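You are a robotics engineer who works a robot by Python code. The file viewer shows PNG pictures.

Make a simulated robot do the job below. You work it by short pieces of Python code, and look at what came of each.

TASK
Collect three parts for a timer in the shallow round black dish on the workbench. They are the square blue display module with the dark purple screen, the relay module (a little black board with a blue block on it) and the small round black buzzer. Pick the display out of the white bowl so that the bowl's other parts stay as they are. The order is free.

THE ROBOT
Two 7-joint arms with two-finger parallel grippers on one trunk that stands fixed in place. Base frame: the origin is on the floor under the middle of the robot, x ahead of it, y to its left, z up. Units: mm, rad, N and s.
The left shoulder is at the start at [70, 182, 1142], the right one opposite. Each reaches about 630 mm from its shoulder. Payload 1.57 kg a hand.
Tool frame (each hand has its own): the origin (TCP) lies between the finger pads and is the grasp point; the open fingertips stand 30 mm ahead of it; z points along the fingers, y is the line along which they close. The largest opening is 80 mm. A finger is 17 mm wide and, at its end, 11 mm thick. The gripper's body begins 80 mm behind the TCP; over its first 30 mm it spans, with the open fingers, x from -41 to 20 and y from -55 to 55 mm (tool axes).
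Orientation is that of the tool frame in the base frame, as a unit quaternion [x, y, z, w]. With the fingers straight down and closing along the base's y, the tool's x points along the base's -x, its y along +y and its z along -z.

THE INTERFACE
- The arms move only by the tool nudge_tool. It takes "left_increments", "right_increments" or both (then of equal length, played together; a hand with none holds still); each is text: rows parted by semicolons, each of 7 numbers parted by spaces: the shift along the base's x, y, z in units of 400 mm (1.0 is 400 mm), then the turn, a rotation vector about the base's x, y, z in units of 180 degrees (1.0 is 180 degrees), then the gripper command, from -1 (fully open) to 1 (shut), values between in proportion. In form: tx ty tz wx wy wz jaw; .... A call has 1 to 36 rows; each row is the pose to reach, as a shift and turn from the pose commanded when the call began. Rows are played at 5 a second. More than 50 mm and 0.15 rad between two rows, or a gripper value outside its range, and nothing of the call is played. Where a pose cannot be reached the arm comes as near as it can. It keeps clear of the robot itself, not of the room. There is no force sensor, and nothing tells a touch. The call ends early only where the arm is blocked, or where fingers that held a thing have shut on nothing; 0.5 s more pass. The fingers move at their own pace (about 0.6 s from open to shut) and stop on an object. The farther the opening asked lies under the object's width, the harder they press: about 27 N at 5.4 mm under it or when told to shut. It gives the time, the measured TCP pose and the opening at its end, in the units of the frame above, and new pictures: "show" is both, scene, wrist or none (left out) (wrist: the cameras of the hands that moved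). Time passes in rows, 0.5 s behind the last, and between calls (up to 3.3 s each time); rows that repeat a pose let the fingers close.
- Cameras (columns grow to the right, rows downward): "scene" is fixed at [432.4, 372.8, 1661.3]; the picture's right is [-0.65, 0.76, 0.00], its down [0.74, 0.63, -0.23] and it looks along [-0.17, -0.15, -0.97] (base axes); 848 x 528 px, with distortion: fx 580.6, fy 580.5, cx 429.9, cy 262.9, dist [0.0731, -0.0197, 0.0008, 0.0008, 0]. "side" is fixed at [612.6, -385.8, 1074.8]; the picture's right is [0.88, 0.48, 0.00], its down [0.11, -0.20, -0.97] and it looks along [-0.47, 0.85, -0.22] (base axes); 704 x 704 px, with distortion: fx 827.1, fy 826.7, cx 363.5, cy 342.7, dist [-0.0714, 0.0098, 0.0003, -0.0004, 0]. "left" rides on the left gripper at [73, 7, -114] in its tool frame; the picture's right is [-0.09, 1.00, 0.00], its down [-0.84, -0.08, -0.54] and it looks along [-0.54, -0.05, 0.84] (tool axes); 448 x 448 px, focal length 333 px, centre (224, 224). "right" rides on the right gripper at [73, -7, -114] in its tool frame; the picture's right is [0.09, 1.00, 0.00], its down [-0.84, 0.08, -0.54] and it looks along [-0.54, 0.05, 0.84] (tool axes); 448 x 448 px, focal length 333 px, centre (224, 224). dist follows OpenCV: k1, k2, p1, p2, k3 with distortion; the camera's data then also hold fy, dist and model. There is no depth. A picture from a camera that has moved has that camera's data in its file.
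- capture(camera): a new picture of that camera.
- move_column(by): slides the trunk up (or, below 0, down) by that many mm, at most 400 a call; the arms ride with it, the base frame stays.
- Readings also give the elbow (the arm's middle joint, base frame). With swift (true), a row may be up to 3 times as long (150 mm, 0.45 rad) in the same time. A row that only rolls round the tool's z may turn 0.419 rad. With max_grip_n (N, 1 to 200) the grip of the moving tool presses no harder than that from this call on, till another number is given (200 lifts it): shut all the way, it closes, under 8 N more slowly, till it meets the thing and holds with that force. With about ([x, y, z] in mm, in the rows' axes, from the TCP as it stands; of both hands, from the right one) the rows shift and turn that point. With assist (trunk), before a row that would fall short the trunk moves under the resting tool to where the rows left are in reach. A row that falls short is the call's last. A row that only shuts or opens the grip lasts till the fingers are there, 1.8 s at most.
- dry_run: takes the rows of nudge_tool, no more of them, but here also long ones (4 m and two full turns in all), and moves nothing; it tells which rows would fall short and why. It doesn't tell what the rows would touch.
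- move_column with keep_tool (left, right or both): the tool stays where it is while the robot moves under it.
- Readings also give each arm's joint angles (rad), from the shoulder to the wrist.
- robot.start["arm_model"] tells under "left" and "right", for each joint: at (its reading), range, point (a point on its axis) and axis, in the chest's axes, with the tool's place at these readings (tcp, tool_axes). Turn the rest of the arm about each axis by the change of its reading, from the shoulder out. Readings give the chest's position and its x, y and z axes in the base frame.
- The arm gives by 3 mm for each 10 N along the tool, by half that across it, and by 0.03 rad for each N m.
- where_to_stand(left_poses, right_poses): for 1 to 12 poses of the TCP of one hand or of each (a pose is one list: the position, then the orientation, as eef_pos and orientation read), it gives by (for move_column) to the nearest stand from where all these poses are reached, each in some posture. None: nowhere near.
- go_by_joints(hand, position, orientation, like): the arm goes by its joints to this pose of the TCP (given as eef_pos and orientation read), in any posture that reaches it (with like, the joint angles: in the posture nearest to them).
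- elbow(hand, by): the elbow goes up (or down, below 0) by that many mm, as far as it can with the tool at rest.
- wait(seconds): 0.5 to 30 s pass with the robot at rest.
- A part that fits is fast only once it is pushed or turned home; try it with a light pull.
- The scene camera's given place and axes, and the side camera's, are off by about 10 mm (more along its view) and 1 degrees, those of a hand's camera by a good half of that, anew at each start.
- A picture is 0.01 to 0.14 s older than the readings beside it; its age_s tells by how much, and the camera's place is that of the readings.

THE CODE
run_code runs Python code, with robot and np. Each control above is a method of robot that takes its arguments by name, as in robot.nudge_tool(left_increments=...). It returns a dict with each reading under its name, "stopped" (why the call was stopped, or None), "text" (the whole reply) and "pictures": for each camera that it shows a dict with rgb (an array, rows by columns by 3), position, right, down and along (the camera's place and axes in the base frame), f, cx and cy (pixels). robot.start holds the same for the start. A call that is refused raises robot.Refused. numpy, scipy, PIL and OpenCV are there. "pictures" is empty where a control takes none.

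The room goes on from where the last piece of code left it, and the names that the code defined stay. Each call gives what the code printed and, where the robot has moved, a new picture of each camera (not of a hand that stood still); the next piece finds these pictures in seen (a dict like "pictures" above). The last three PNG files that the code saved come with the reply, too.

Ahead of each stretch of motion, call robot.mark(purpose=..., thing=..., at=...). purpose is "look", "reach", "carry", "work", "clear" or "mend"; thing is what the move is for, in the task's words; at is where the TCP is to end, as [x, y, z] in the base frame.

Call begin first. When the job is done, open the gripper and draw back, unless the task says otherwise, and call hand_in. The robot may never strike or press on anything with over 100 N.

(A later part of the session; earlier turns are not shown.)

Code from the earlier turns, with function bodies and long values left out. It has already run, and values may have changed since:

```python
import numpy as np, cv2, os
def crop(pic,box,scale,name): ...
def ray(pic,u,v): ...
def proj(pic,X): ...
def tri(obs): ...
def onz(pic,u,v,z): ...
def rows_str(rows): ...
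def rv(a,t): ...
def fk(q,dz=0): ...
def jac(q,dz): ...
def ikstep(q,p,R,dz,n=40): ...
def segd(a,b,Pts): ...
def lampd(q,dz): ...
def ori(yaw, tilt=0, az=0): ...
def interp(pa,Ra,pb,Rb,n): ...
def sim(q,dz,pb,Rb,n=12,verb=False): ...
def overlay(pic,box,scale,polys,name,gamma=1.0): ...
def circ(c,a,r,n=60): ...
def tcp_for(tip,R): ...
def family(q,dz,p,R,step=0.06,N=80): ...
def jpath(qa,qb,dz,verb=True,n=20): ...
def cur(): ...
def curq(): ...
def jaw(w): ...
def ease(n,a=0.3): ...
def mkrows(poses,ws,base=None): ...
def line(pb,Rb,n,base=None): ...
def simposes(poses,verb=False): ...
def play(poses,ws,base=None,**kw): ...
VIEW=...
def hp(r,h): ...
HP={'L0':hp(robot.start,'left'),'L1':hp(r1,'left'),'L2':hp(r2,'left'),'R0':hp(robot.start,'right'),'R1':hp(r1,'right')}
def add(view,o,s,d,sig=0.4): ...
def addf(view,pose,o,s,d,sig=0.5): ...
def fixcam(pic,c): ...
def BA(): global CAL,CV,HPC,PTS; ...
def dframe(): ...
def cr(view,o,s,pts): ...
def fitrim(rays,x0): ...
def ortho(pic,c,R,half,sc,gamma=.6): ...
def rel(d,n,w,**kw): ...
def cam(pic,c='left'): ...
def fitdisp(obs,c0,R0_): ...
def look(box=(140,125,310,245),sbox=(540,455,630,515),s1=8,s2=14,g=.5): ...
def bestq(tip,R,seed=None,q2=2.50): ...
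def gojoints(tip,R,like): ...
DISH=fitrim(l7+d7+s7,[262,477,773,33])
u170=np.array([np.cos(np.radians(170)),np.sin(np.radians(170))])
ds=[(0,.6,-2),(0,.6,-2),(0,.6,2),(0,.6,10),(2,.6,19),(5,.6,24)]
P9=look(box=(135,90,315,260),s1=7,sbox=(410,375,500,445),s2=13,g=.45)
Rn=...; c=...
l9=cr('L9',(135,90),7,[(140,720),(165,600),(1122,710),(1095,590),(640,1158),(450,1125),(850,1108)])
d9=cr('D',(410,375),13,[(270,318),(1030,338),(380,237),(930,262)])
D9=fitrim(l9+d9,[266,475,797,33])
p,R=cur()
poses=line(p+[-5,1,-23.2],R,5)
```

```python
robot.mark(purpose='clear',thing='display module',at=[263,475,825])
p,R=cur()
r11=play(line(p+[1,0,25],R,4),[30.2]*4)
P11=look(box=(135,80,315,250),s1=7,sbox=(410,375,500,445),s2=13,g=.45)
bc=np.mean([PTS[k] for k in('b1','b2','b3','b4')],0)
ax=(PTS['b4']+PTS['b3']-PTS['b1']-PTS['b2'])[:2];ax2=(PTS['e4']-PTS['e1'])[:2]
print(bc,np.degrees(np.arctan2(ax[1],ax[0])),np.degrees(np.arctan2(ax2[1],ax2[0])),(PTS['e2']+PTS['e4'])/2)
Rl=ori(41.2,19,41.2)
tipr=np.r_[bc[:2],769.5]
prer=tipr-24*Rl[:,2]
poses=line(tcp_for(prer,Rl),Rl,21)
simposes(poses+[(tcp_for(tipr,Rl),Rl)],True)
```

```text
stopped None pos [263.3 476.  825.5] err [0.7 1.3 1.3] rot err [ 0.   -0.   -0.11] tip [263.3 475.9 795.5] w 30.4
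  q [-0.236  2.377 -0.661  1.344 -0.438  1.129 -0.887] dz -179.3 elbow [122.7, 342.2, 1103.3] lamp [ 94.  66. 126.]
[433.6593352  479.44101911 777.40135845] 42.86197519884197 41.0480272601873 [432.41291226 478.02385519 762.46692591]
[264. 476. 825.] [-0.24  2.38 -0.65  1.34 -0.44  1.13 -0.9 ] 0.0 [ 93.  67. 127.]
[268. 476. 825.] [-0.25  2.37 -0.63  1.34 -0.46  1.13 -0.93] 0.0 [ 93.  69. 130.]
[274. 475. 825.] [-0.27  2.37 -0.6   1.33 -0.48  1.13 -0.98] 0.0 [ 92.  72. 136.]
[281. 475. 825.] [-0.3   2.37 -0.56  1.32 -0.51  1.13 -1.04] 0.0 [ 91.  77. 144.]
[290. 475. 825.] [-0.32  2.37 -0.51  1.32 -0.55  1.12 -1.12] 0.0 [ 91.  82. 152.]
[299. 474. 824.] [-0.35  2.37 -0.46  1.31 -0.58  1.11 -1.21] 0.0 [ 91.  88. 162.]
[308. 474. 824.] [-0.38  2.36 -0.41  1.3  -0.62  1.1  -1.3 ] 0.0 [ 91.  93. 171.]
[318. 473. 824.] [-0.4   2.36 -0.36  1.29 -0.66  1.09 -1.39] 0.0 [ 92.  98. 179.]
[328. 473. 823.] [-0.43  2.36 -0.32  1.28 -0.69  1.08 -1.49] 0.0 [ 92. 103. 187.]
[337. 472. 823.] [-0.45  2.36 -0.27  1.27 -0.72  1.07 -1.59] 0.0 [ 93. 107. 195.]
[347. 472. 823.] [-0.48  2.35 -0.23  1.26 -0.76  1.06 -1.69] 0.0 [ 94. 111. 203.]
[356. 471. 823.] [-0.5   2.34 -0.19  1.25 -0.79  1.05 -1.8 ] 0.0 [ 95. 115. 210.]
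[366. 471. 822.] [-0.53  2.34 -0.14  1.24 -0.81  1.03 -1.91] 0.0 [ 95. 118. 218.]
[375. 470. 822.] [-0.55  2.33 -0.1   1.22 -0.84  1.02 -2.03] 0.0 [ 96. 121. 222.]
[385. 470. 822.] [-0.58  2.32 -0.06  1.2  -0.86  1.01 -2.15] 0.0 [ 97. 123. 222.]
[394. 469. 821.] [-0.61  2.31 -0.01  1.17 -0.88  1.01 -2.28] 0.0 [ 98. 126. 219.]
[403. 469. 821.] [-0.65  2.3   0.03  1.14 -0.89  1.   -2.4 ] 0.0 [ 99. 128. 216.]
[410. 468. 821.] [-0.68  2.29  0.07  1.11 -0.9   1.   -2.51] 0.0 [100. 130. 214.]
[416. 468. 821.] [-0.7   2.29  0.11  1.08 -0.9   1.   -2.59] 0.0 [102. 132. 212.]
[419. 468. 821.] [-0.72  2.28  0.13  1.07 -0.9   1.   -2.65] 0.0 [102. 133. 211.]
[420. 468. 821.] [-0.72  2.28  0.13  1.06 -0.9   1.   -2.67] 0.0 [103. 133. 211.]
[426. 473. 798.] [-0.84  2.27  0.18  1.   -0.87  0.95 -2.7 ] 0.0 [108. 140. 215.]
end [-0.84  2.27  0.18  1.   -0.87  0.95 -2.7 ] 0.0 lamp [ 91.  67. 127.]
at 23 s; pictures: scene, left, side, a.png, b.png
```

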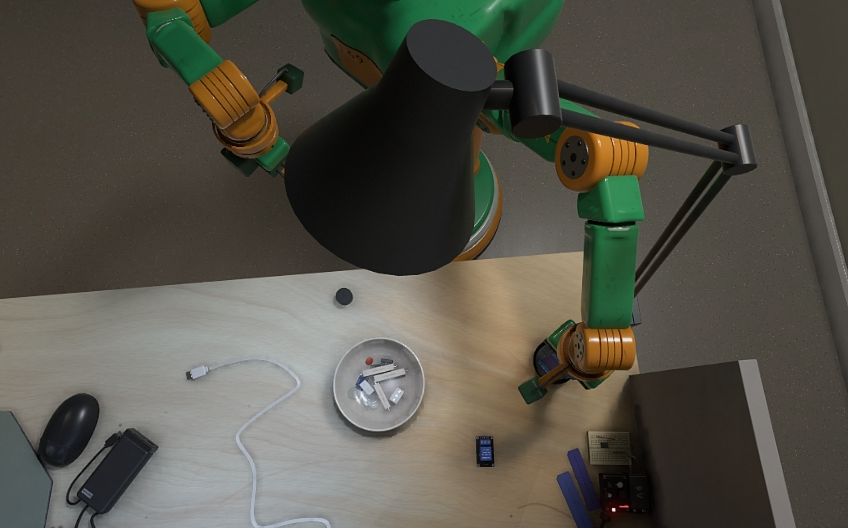

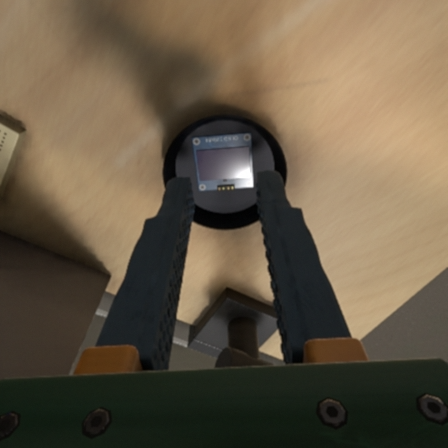

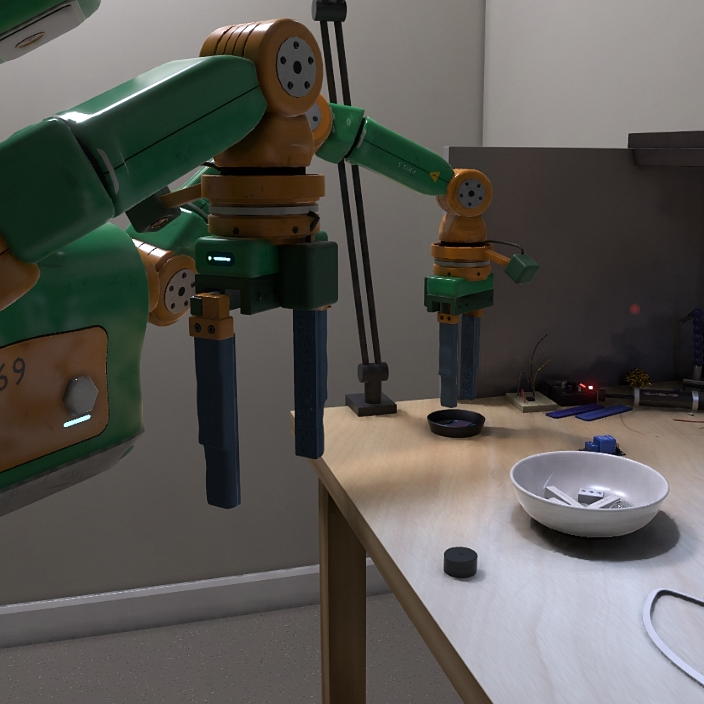

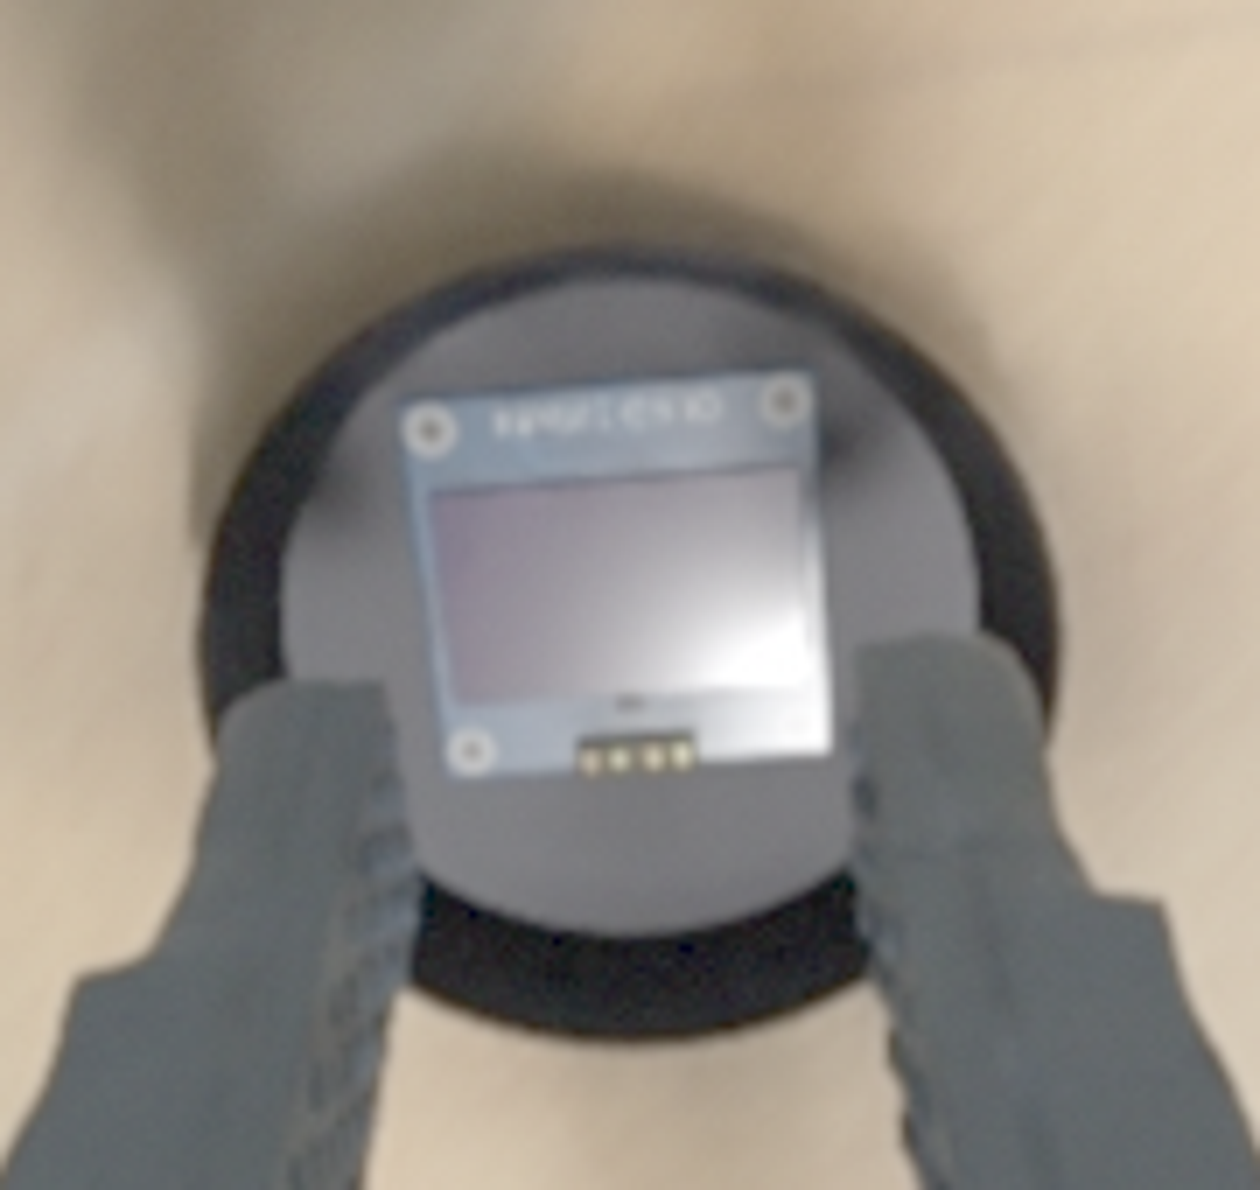

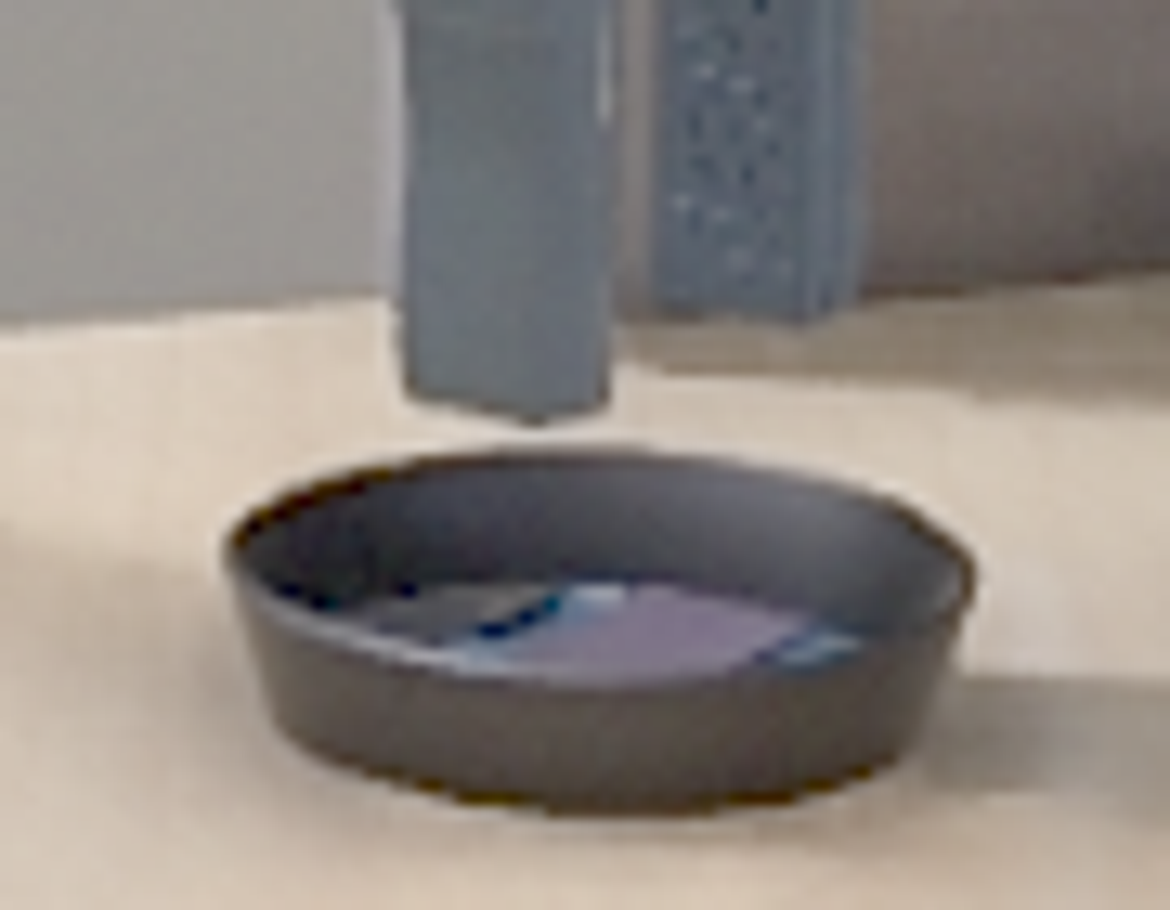

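```python
CV['L11']=cam(P11['left'])
DISH=fitrim(cr('L11',(135,80),7,[(197,660),(222,525),(1062,640),(1035,510),(630,1048),(480,1020),(800,1010)])+cr('D',(410,375),13,[(222,555),(978,578),(570,446),(362,474),(812,478)]),[262,475,774,33])
FL=fitrim(cr('L11',(135,80),7,[(280,620),(300,505),(980,600),(960,490),(630,937),(480,905),(790,898)])+cr('D',(410,375),13,[(520,582),(345,613)]),[262,475,763,28])
p,R=cur()
cd,Rdd=fitdisp([(CV['L11'],(135,80),7,[(785,402),(800,729),(471,751),(430,430)],.2)],p+60*R[:,2],R@np.array([[0,-1,0],[-1,0,0],[0,0,-1.]]));print(cd,Rdd.round(3))
robot.mark(purpose='reach',thing='relay module',at=[float(x) for x in tcp_for(tipr,Rl).round()])
poses=line(tcp_for(prer,Rl),Rl,20)
r12=play(poses,[30.2]*20)
P12=look(box=(150,100,300,250),s1=8,sbox=(560,395,650,465),s2=13,g=.55)
```

```text
[261.9 475.1 775.2  33.3] [-0.4 -1.  -0.1 -0.4  0.8  0.4  0.4 -0.5  1.3  0.1 -0.9 -0. ]
[260.  475.3 762.9  28.5] [ 0.1 -0.1 -0.1  0.2  0.1  0.1 -0.1  0.4 -0.5]
res [-0.   0.3  0.  -0.2  0.1  0.2 -0.1 -0.3]
[266.09660103 474.4088844  767.37802217] [[ 0.181 -0.983  0.012]
 [ 0.983  0.181  0.012]
 [-0.014  0.01   1.   ]]
stopped None pos [420.9 469.5 818.7] err [ 0.5  1.6 -1.9] rot err [-0.34 -0.07 -0.04] tip [428.3 475.8 790.3] w 30.4
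  q [-0.737  2.253  0.192  1.044 -0.941  1.026 -2.665] dz -179.2 elbow [182.7, 349.6, 1052.5] lamp [101. 130. 211.]
at 27 s; pictures: scene, left, side, a.png, b.png
```

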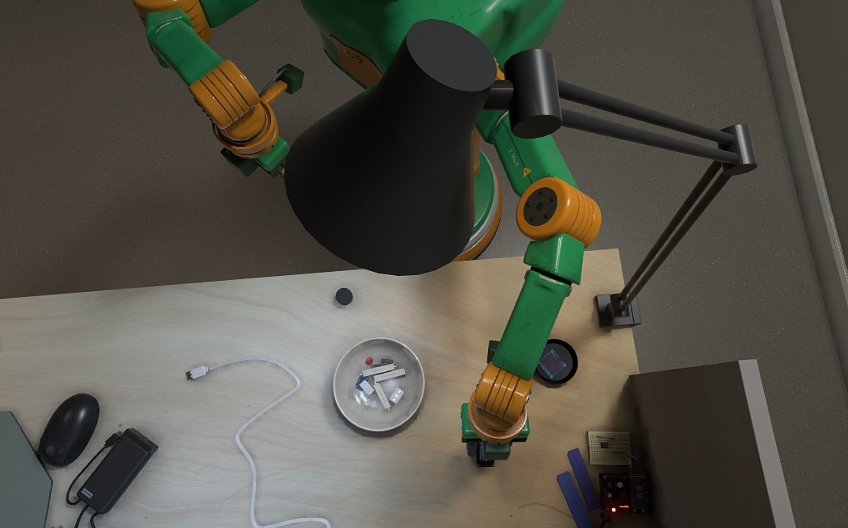

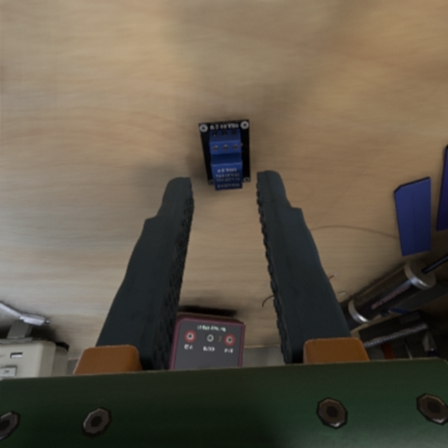

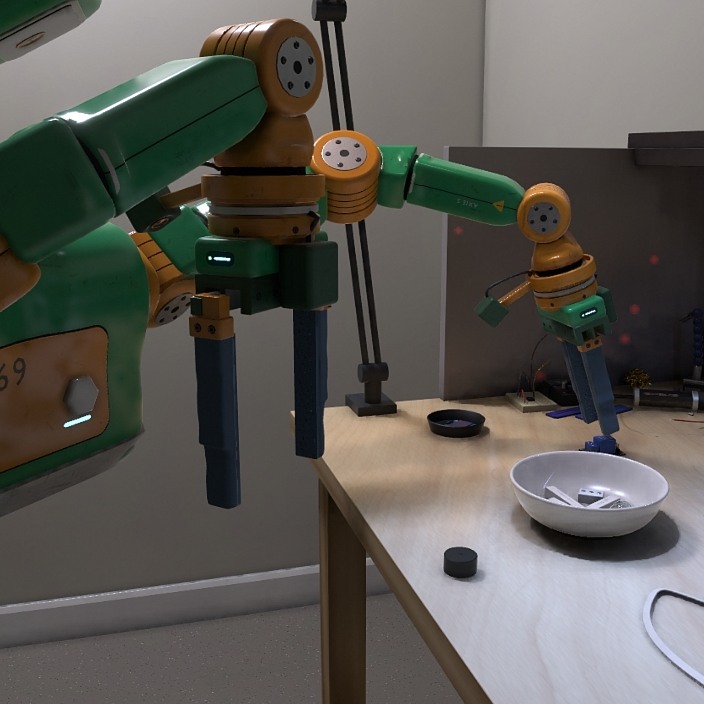

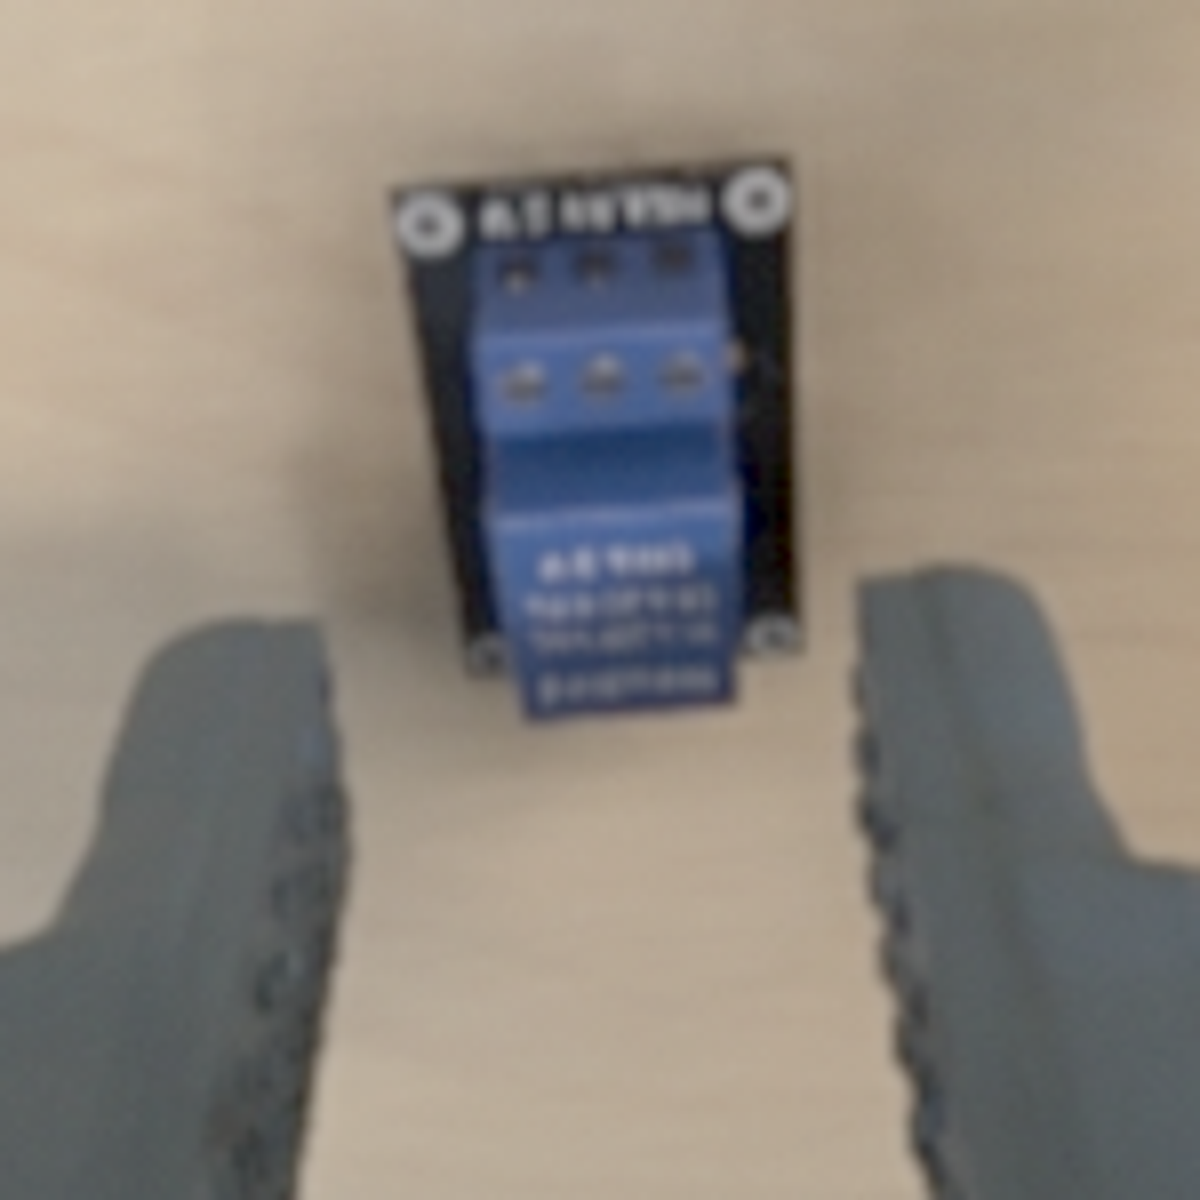

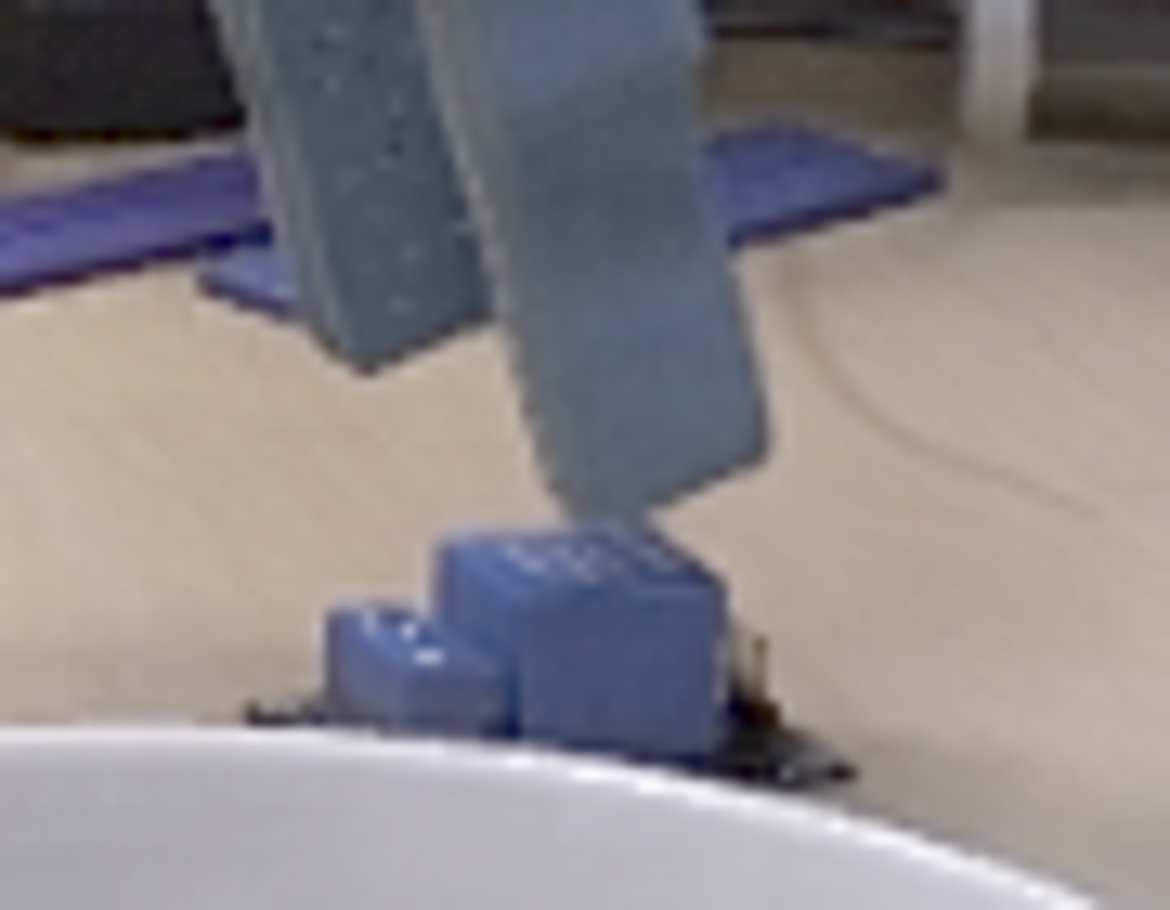

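```python
VIEW['L12']=(P12['left'],'left','L12');HP['L12']=hp(r12,'left')
add('L12',(150,100),8,dict(e1=(429,225),e2=(757,201),e3=(772,637),e4=(490,657)),.25)
add('L12',(150,100),8,dict(b1=(492,520),b2=(738,503),b3=(737,705),b4=(521,722)),.4)
add('S',(468,430),22,dict(e3=(548,770)))
addf('D','L12',(560,395),13,{(1,1):(368,378)},.5)
keep={k:v for k,v in CV.items() if k not in VIEW};BA();CV.update(keep)
for k in ('b1','b2','b3','b4','e1','e2','e3','e4','buz'):print(k,PTS[k].round(1))
bc=np.mean([PTS[k] for k in('b1','b2','b3','b4')],0);ec=np.mean([PTS[k] for k in('e1','e2','e3','e4')],0)
ax=(PTS['e4']+PTS['e3']-PTS['e1']-PTS['e2']);yr=np.degrees(np.arctan2(ax[1],ax[0]));print(bc,ec,yr)
Rz=rv([0,0,1],np.radians(yr))
for x,y in [(386,188),(793,160),(806,652),(468,680)]:print((Rz.T@(onz(CV['L12'],150+x/8-.5,100+y/8-.5,ec[2])-ec)).round(1))
print(Rz.T@(bc-ec),HPC['L12'][0]-HP['L12'][0])
```

```text
rms 0.87 max 5.8 finger [-0.77  0.87  0.06]
scene [ 2.  -0.8 -9.3] [ 0.38 -0.07  0.22]
side [-3.9  2.1  5.3] [ 0.23  0.24 -0.03]
left [-0.6  1.3 -1. ] [ 0.37  0.25 -0.31]
right [ 6.5 -2.1  6.3] [ 0.31  0.09 -0.3 ]
L0 [ 0.  -0.2 -0.4] [-0.1   0.1  -0.01]
L1 [-0.4  0.5 -0.1] [0.05 0.02 0.09]
L12 [ 0.6 -0.4  0.5] [ 0.01 -0.03  0.01]
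L2 [-0.7  0.1  0.6] [ 0.    0.08 -0.03]
L3 [ 0.8 -0.  -0.7] [ 0.02 -0.04  0.06]
R0 [-0.5 -0.1 -0.2] [-0.07  0.03  0.06]
R1 [0.2 0.1 0.2] [-0.01 -0.01 -0.01]
b1 [431.2 467.9 776.8]
b2 [421.2 479.9 776.6]
b3 [435.3 491.5 776.9]
b4 [445.2 480.3 776.5]
e1 [424.4 458.4 761.8]
e2 [411.1 474.3 761.5]
e3 [439.2 498.8 761.9]
e4 [452.9 483.  762. ]
buz [394.2 164.1 773. ]
[433.24886847 479.9078804  776.69478664] [431.90566925 478.61802197 761.78077108] 40.825130963492704
[-21.8 -12.7   0. ]
[-21.5  12.7   0. ]
[20.6 13.   0. ]
[ 21.1 -12.3   0. ]
[ 1.85965837  0.09792673 14.91401556] [ 0.6038597  -0.3679397   0.54063259]
at 27 s; pictures: none, as the robot has not moved
```

```python
Rl=ori(40.8,19,40.8);offr=HPC['L12'][0]-HP['L12'][0]
tipr=ec+Rz@[1.2,0,7.8]-offr
poses=line(tcp_for(tipr,Rl),Rl,5)
r13=play(poses+[poses[-1]]*2,[30.2,28,26,24,24,24,0],max_grip_n=12)
P13=look(box=(150,120,300,270),s1=8,sbox=(560,395,650,465),s2=13,g=.55)
```

```text
stopped None pos [425.6 472.9 797.2] err [ 0.8 -0.5 -0.2] rot err [ 0.18 -0.12  0.31] tip [433.  479.4 768.9] w 14.6
  q [-0.815  2.246  0.204  1.031 -0.941  0.96  -2.662] dz -179.2 elbow [189.4, 350.5, 1042.1] lamp [103. 135. 213.]
at 30 s; pictures: scene, left, side, a.png, b.png
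```

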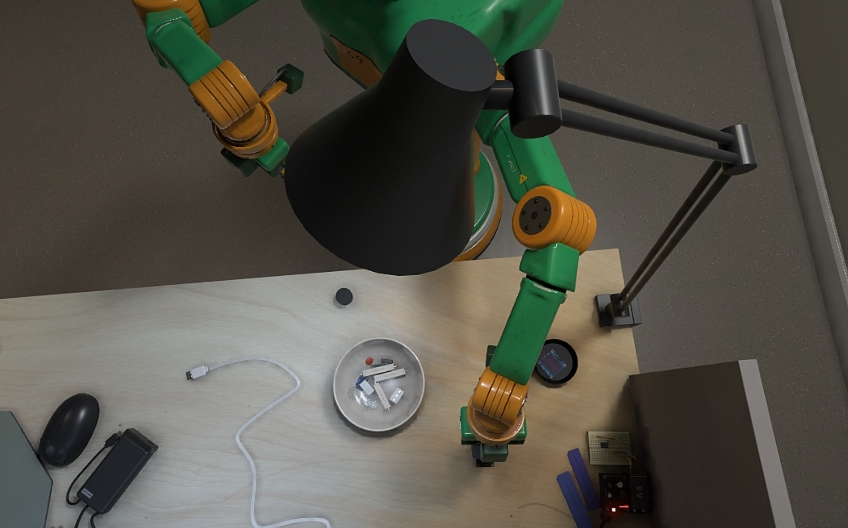

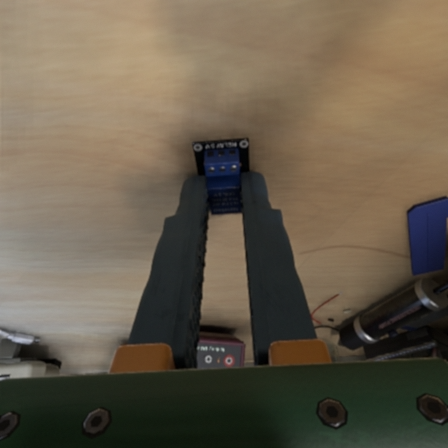

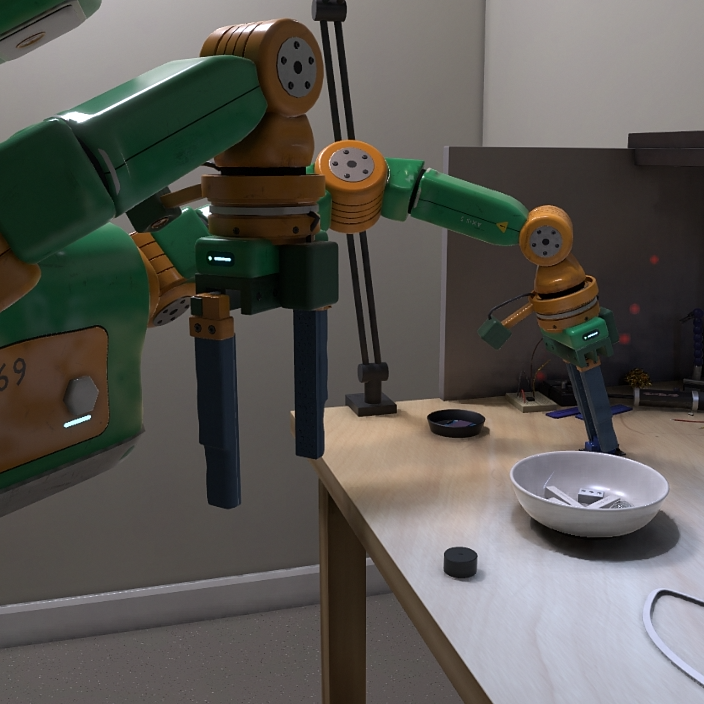

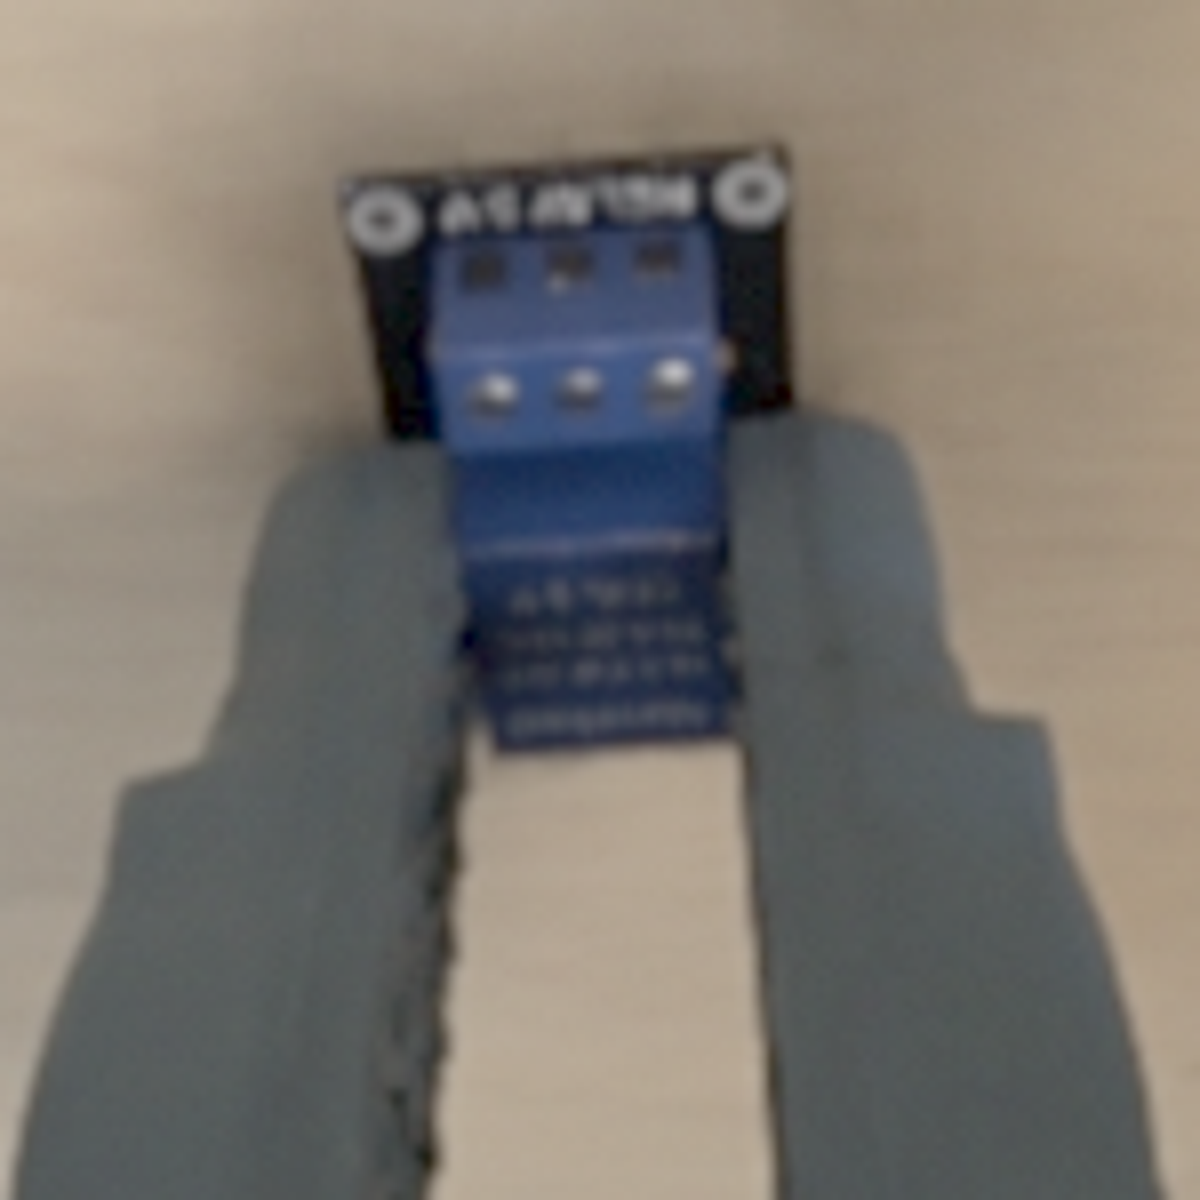

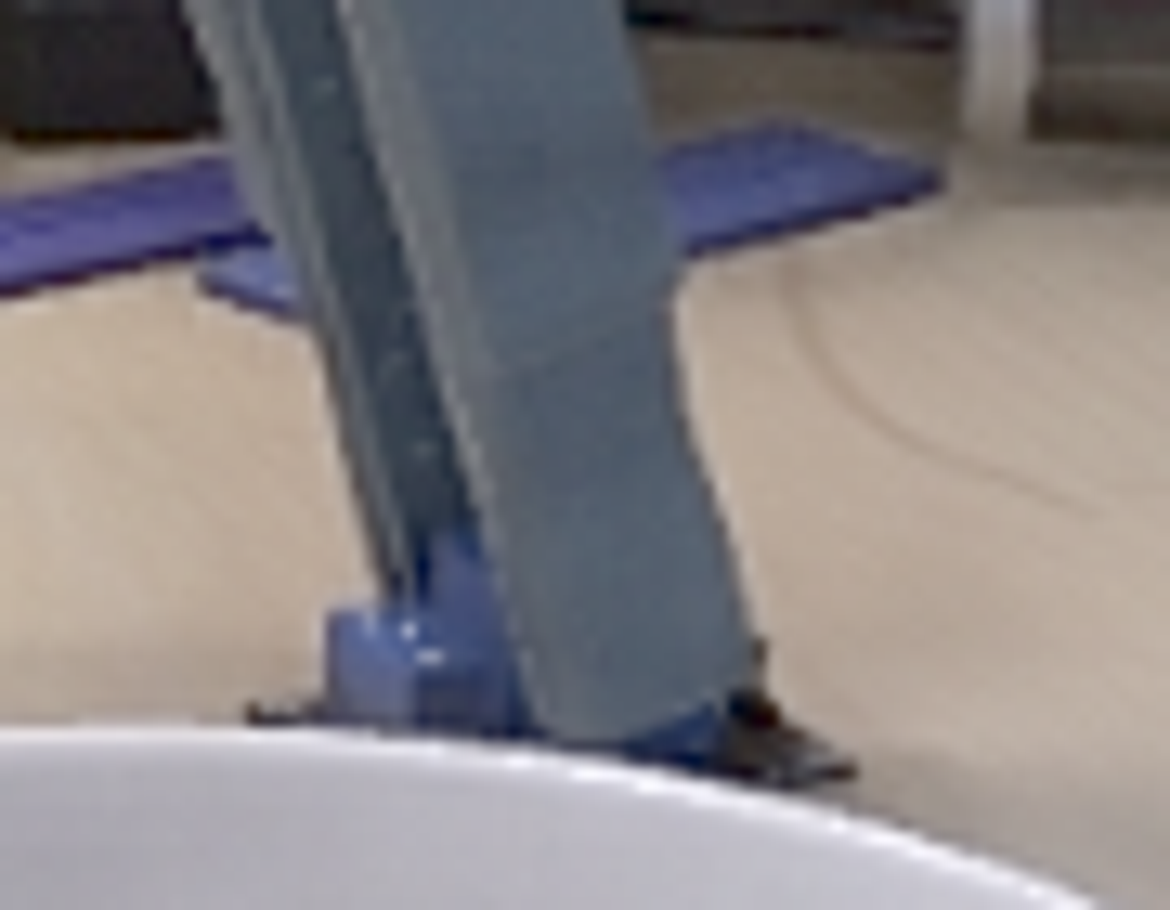

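```python
p,R=cur();c13=cam(P13['left'])
E=[onz(c13,150+x/8-.5,120+y/8-.5,ec[2]-offr[2]) for x,y in[(384,219),(752,194)]];print(E,np.linalg.norm(E[0]-E[1]))
DISHC=np.array([261.3,475.2]);u80=np.array([np.cos(np.radians(80)),np.sin(np.radians(80))])
Rp=ori(80,19,80);tipp=np.r_[DISHC-6.3*u170+1.5*u80,796]
robot.mark(purpose='carry',thing='relay module',at=[float(x) for x in tcp_for(tipp-[0,0,20],Rp).round()])
r14=play(line(p+[-6,-3,28],R,4),[0]*4)
qs=bestq(tipp,Rp,seed=np.array([-0.05,2.49,-0.6,1.85,-1.0,0.85,-1.8]),q2=2.53);q,dz=curq()
mn,path=jpath(q,qs,dz);print(qs.round(2),mn)
if path[:,2].min()>790 and mn.min()>75 and r14['left_grip_width']>12:
    r15=gojoints(tipp,Rp,qs)
    P15=look(box=(135,80,315,250),s1=7,sbox=(410,375,500,445),s2=13,g=.45)
```

```text
[array([424.5651095 , 457.57232742, 761.24013849]), array([410.96210419, 473.70385496, 761.24013849])] 21.101372802857966
stopped None pos [419.6 468.9 825.6] err [ 0.  -1.   0.4] rot err [0. 0. 0.] tip [427.  475.4 797.3] w 14.6
  q [-0.7    2.253  0.178  1.063 -0.956  1.035 -2.656] dz -179.2 elbow [177.4, 349.7, 1056.5] lamp [ 99. 127. 209.]
    [427. 476. 800.] [ 0.25  0.22 -0.94] [ 179.  351. 1057.] [ 99. 127. 209.]
    [420. 474. 802.] [ 0.24  0.24 -0.94] [ 175.  349. 1066.] [ 98. 127. 208.]
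    [410. 473. 803.] [ 0.22  0.26 -0.94] [ 170.  346. 1075.] [ 97. 125. 206.]
    [398. 473. 804.] [ 0.2   0.28 -0.94] [ 165.  343. 1083.] [ 96. 123. 202.]
    [384. 474. 804.] [ 0.18  0.3  -0.94] [ 158.  340. 1092.] [ 96. 120. 196.]
    [369. 476. 804.] [ 0.16  0.31 -0.94] [ 151.  337. 1100.] [ 96. 116. 190.]
    [351. 477. 803.] [ 0.14  0.32 -0.94] [ 142.  334. 1107.] [ 98. 111. 183.]
    [332. 478. 803.] [ 0.12  0.33 -0.94] [ 133.  331. 1114.] [100. 106. 174.]
    [311. 479. 801.] [ 0.1   0.33 -0.94] [ 124.  328. 1121.] [104. 101. 163.]
    [290. 478. 799.] [ 0.08  0.33 -0.94] [ 113.  324. 1127.] [109.  97. 148.]
    [268. 476. 796.] [ 0.06  0.32 -0.95] [ 102.  321. 1132.] [116.  95. 130.]
[-0.07  2.53 -0.64  1.86 -0.96  0.76 -1.87] [ 96.  95. 130.]
stopped None t 32.7 tip [266.2 474.8 795.4] rot err [-0.    0.37 -0.06] w 14.6
  q [ 0.143  2.297 -0.548  1.852 -1.269  1.049 -1.712] dz -181.2 elbow [68.5, 351.6, 1100.5] lamp [108.  70. 130.]
at 33 s; pictures: scene, left, side, a.png, b.png
```

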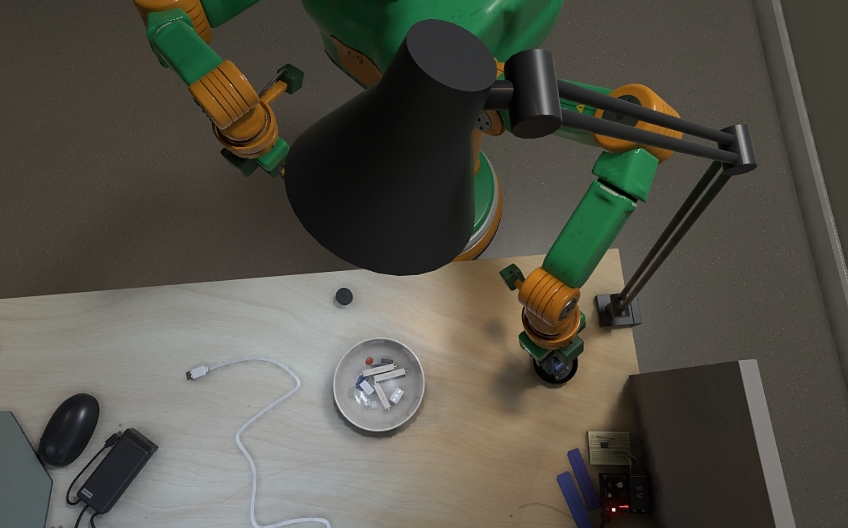

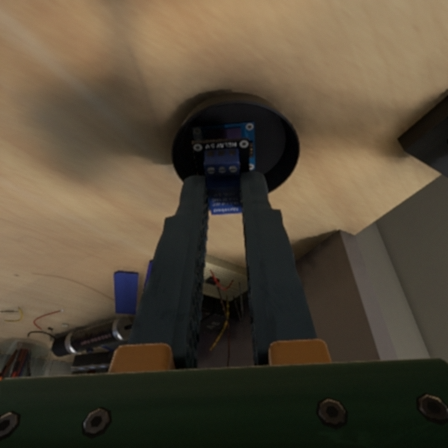

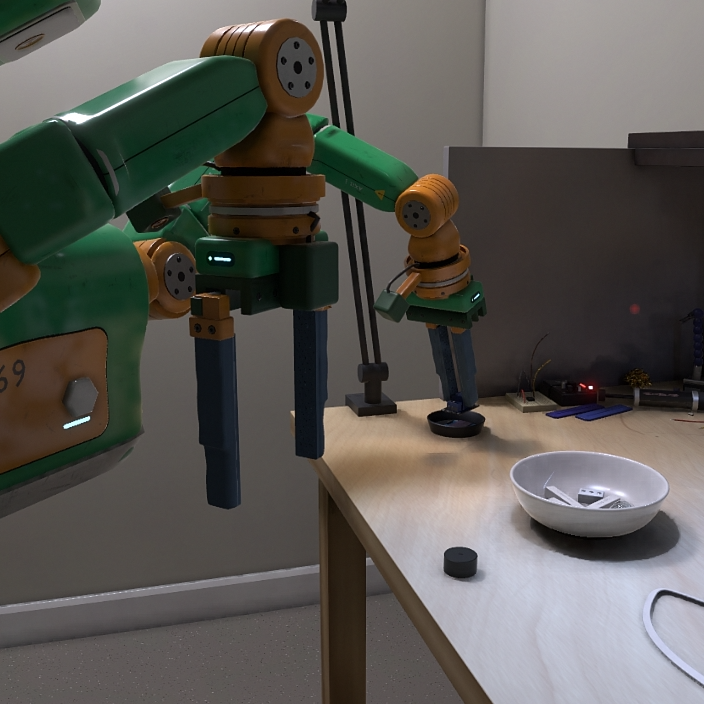

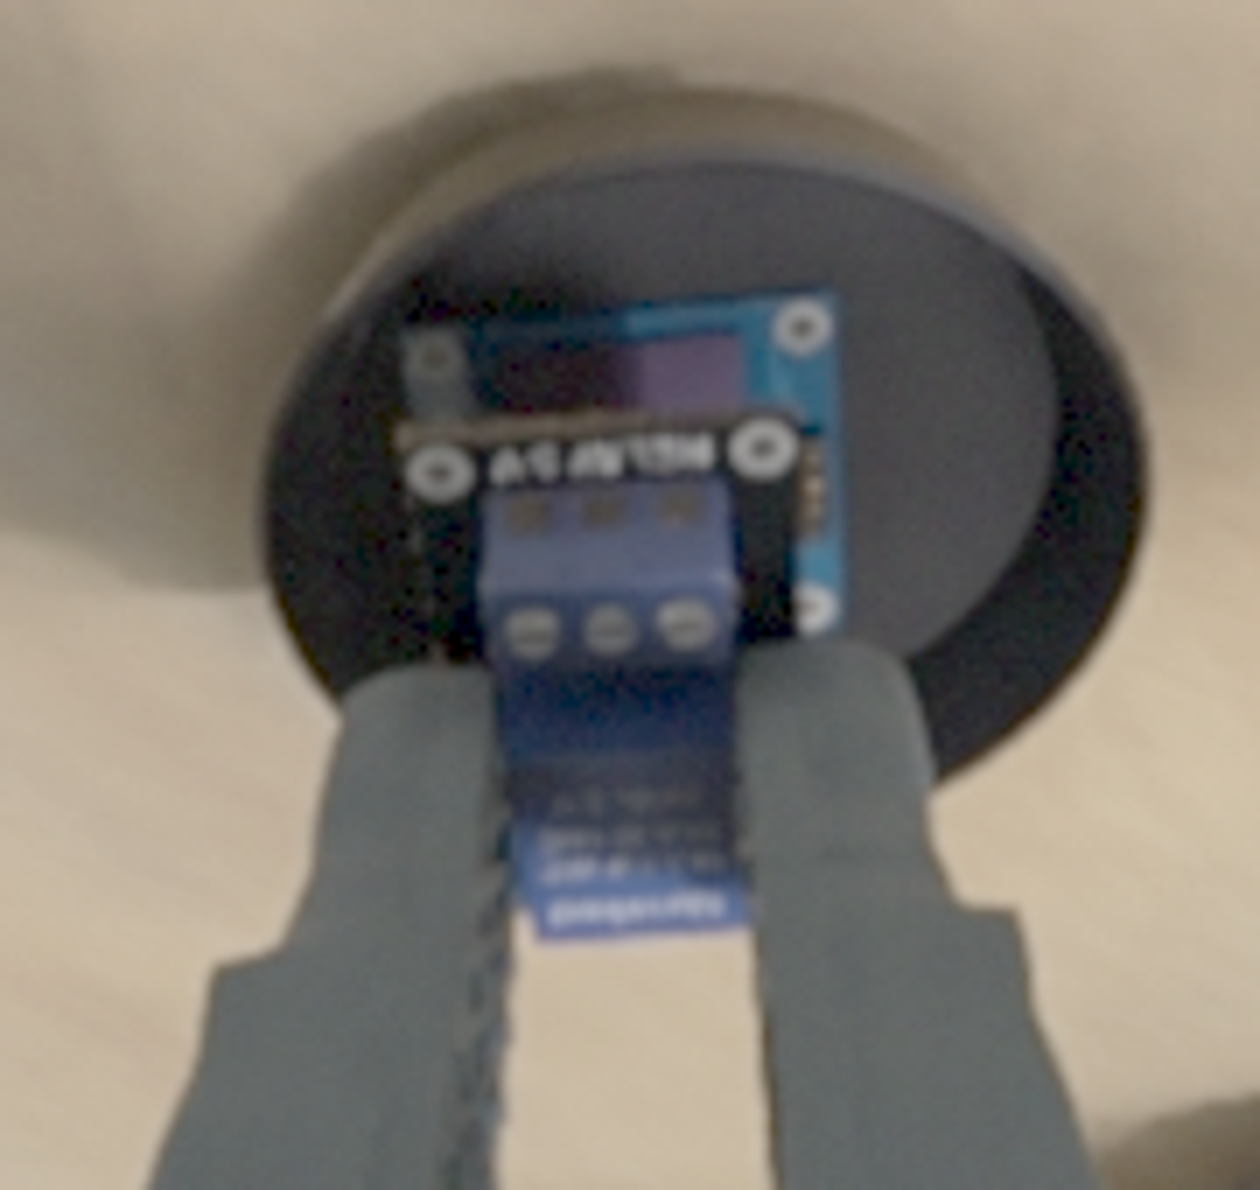

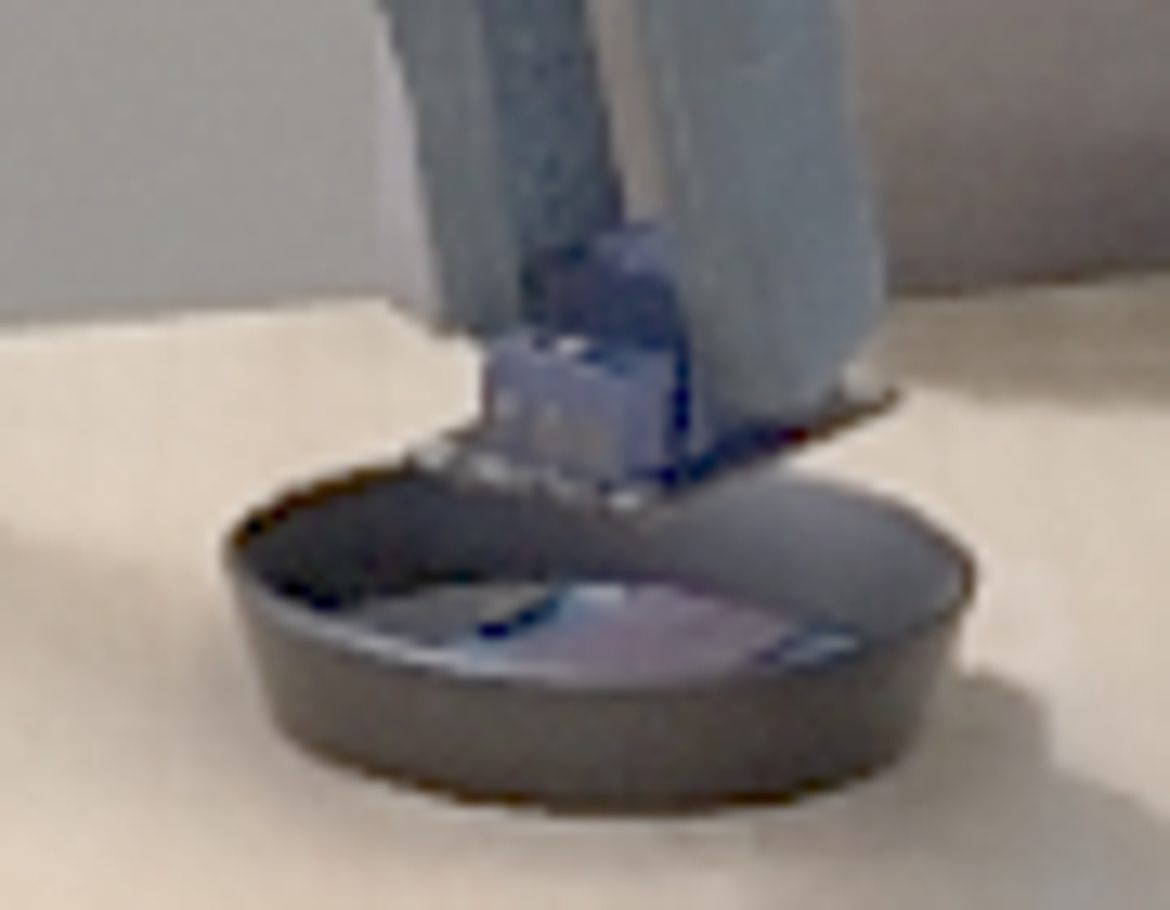

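```python
CV['L15']=cam(P15['left']);p,R=cur()
dside=cr('D',(410,375),13,[(222,555),(978,578),(570,446),(362,474),(812,478)])
l15=cr('L15',(135,80),7,[(257,520),(280,390),(285,640),(335,712),(1152,490),(1125,370),(1115,610),(1040,710),(945,782),(720,140)])
Dn=fitrim(l15+dside,[262,475,774,33])
Fn=fitrim(cr('L15',(135,80),7,[(1058,410),(1035,295),(1035,520),(985,595),(905,660)])+cr('L11',(135,80),7,[(280,620),(300,505),(980,600),(960,490),(630,937),(480,905),(790,898)])+cr('D',(410,375),13,[(520,582),(345,613)]),[262,475,763,28])
print('rings',tri([(CV['L15'],135+433/7-.5,80+358/7-.5),(CV['L11'],135+785/7-.5,80+402/7-.5)]),tri([(CV['L15'],135+801/7-.5,80+328/7-.5),(CV['L11'],135+800/7-.5,80+729/7-.5)]),tri([(CV['L15'],135+808/7-.5,80+609/7-.5),(CV['L11'],135+471/7-.5,80+751/7-.5),(CV['D'],410+607/13-.5,375+596/13-.5)]))
p13,R13,_=hp(r13,'left')
relc=R13.T@((E[0]+E[1])/2+Rz@[18.7,0,0]-p13);relR=R13.T@Rz
cen=p+R@relc;print('relay centre',cen,'rel dish',(cen[:2]-Dn[:2])@u170,(cen[:2]-Dn[:2])@u80,(R@relR).round(3))
cor=[cen+R@relR@[a*21.3,b*12.8,0] for a,b in[(1,1),(1,-1),(-1,-1),(-1,1)]]
print((proj(CV['D'],cor)+.5-[410,375])*13)
```

```text
[260.8 477.9 773.   33.7] [-0.3  0.1 -0.3 -0.3  0.4  0.  -0.1 -0.2 -0.1  0.3 -0.3  0.5  0.7 -0.3
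  0.3]
[260.1 475.5 763.1  28.6] [-0.3 -0.6  0.4  0.8  1.  -0.3 -0.4  0.1  0.4  0.  -0.2 -0.1 -0.3 -0.9]
rings (array([276.5, 459.1, 767.5]), [0.5, 0.5]) (array([250.1, 463.9, 767.8]), [0.4, 0.4]) (array([255.3, 491.2, 766.1]), [1.0, 1.1, 1.4])
relay centre [266.28660217 472.88971461 787.80050156] rel dish -6.293615144828754 -4.015635342469066 [[ 0.18  -0.984  0.006]
 [ 0.984  0.18   0.004]
 [-0.005  0.005  1.   ]]
[[642.15973639 351.60310691]
 [883.60924479 404.90635256]
 [627.28694721 515.1506903 ]
 [381.5283044  458.17715393]]
at 33 s; pictures: none, as the robot has not moved
```

```python
p,R=cur();d=np.r_[2.0*u80+0.3*u170,-16.8]
poses=[(p+d*np.array([a,a,b]),R) for a,b in[(.3,.12),(.7,.4),(1,.68),(1,.9),(1,1)]]
r16=play(poses,[0]*5)
P16=look(box=(145,90,325,250),s1=7,sbox=(410,375,500,445),s2=13,g=.45)
```

```text
stopped None pos [266.1 468.4 808.1] err [1.3 1.2 1.1] rot err [ 0.06 -0.07 -0.08] tip [267.7 478.  779.7] w 14.6
  q [ 0.115  2.265 -0.569  1.861 -1.318  1.    -1.679] dz -181.2 elbow [74.1, 358.4, 1094.6] lamp [104.  68. 130.]
at 34 s; pictures: scene, left, side, a.png, b.png
```

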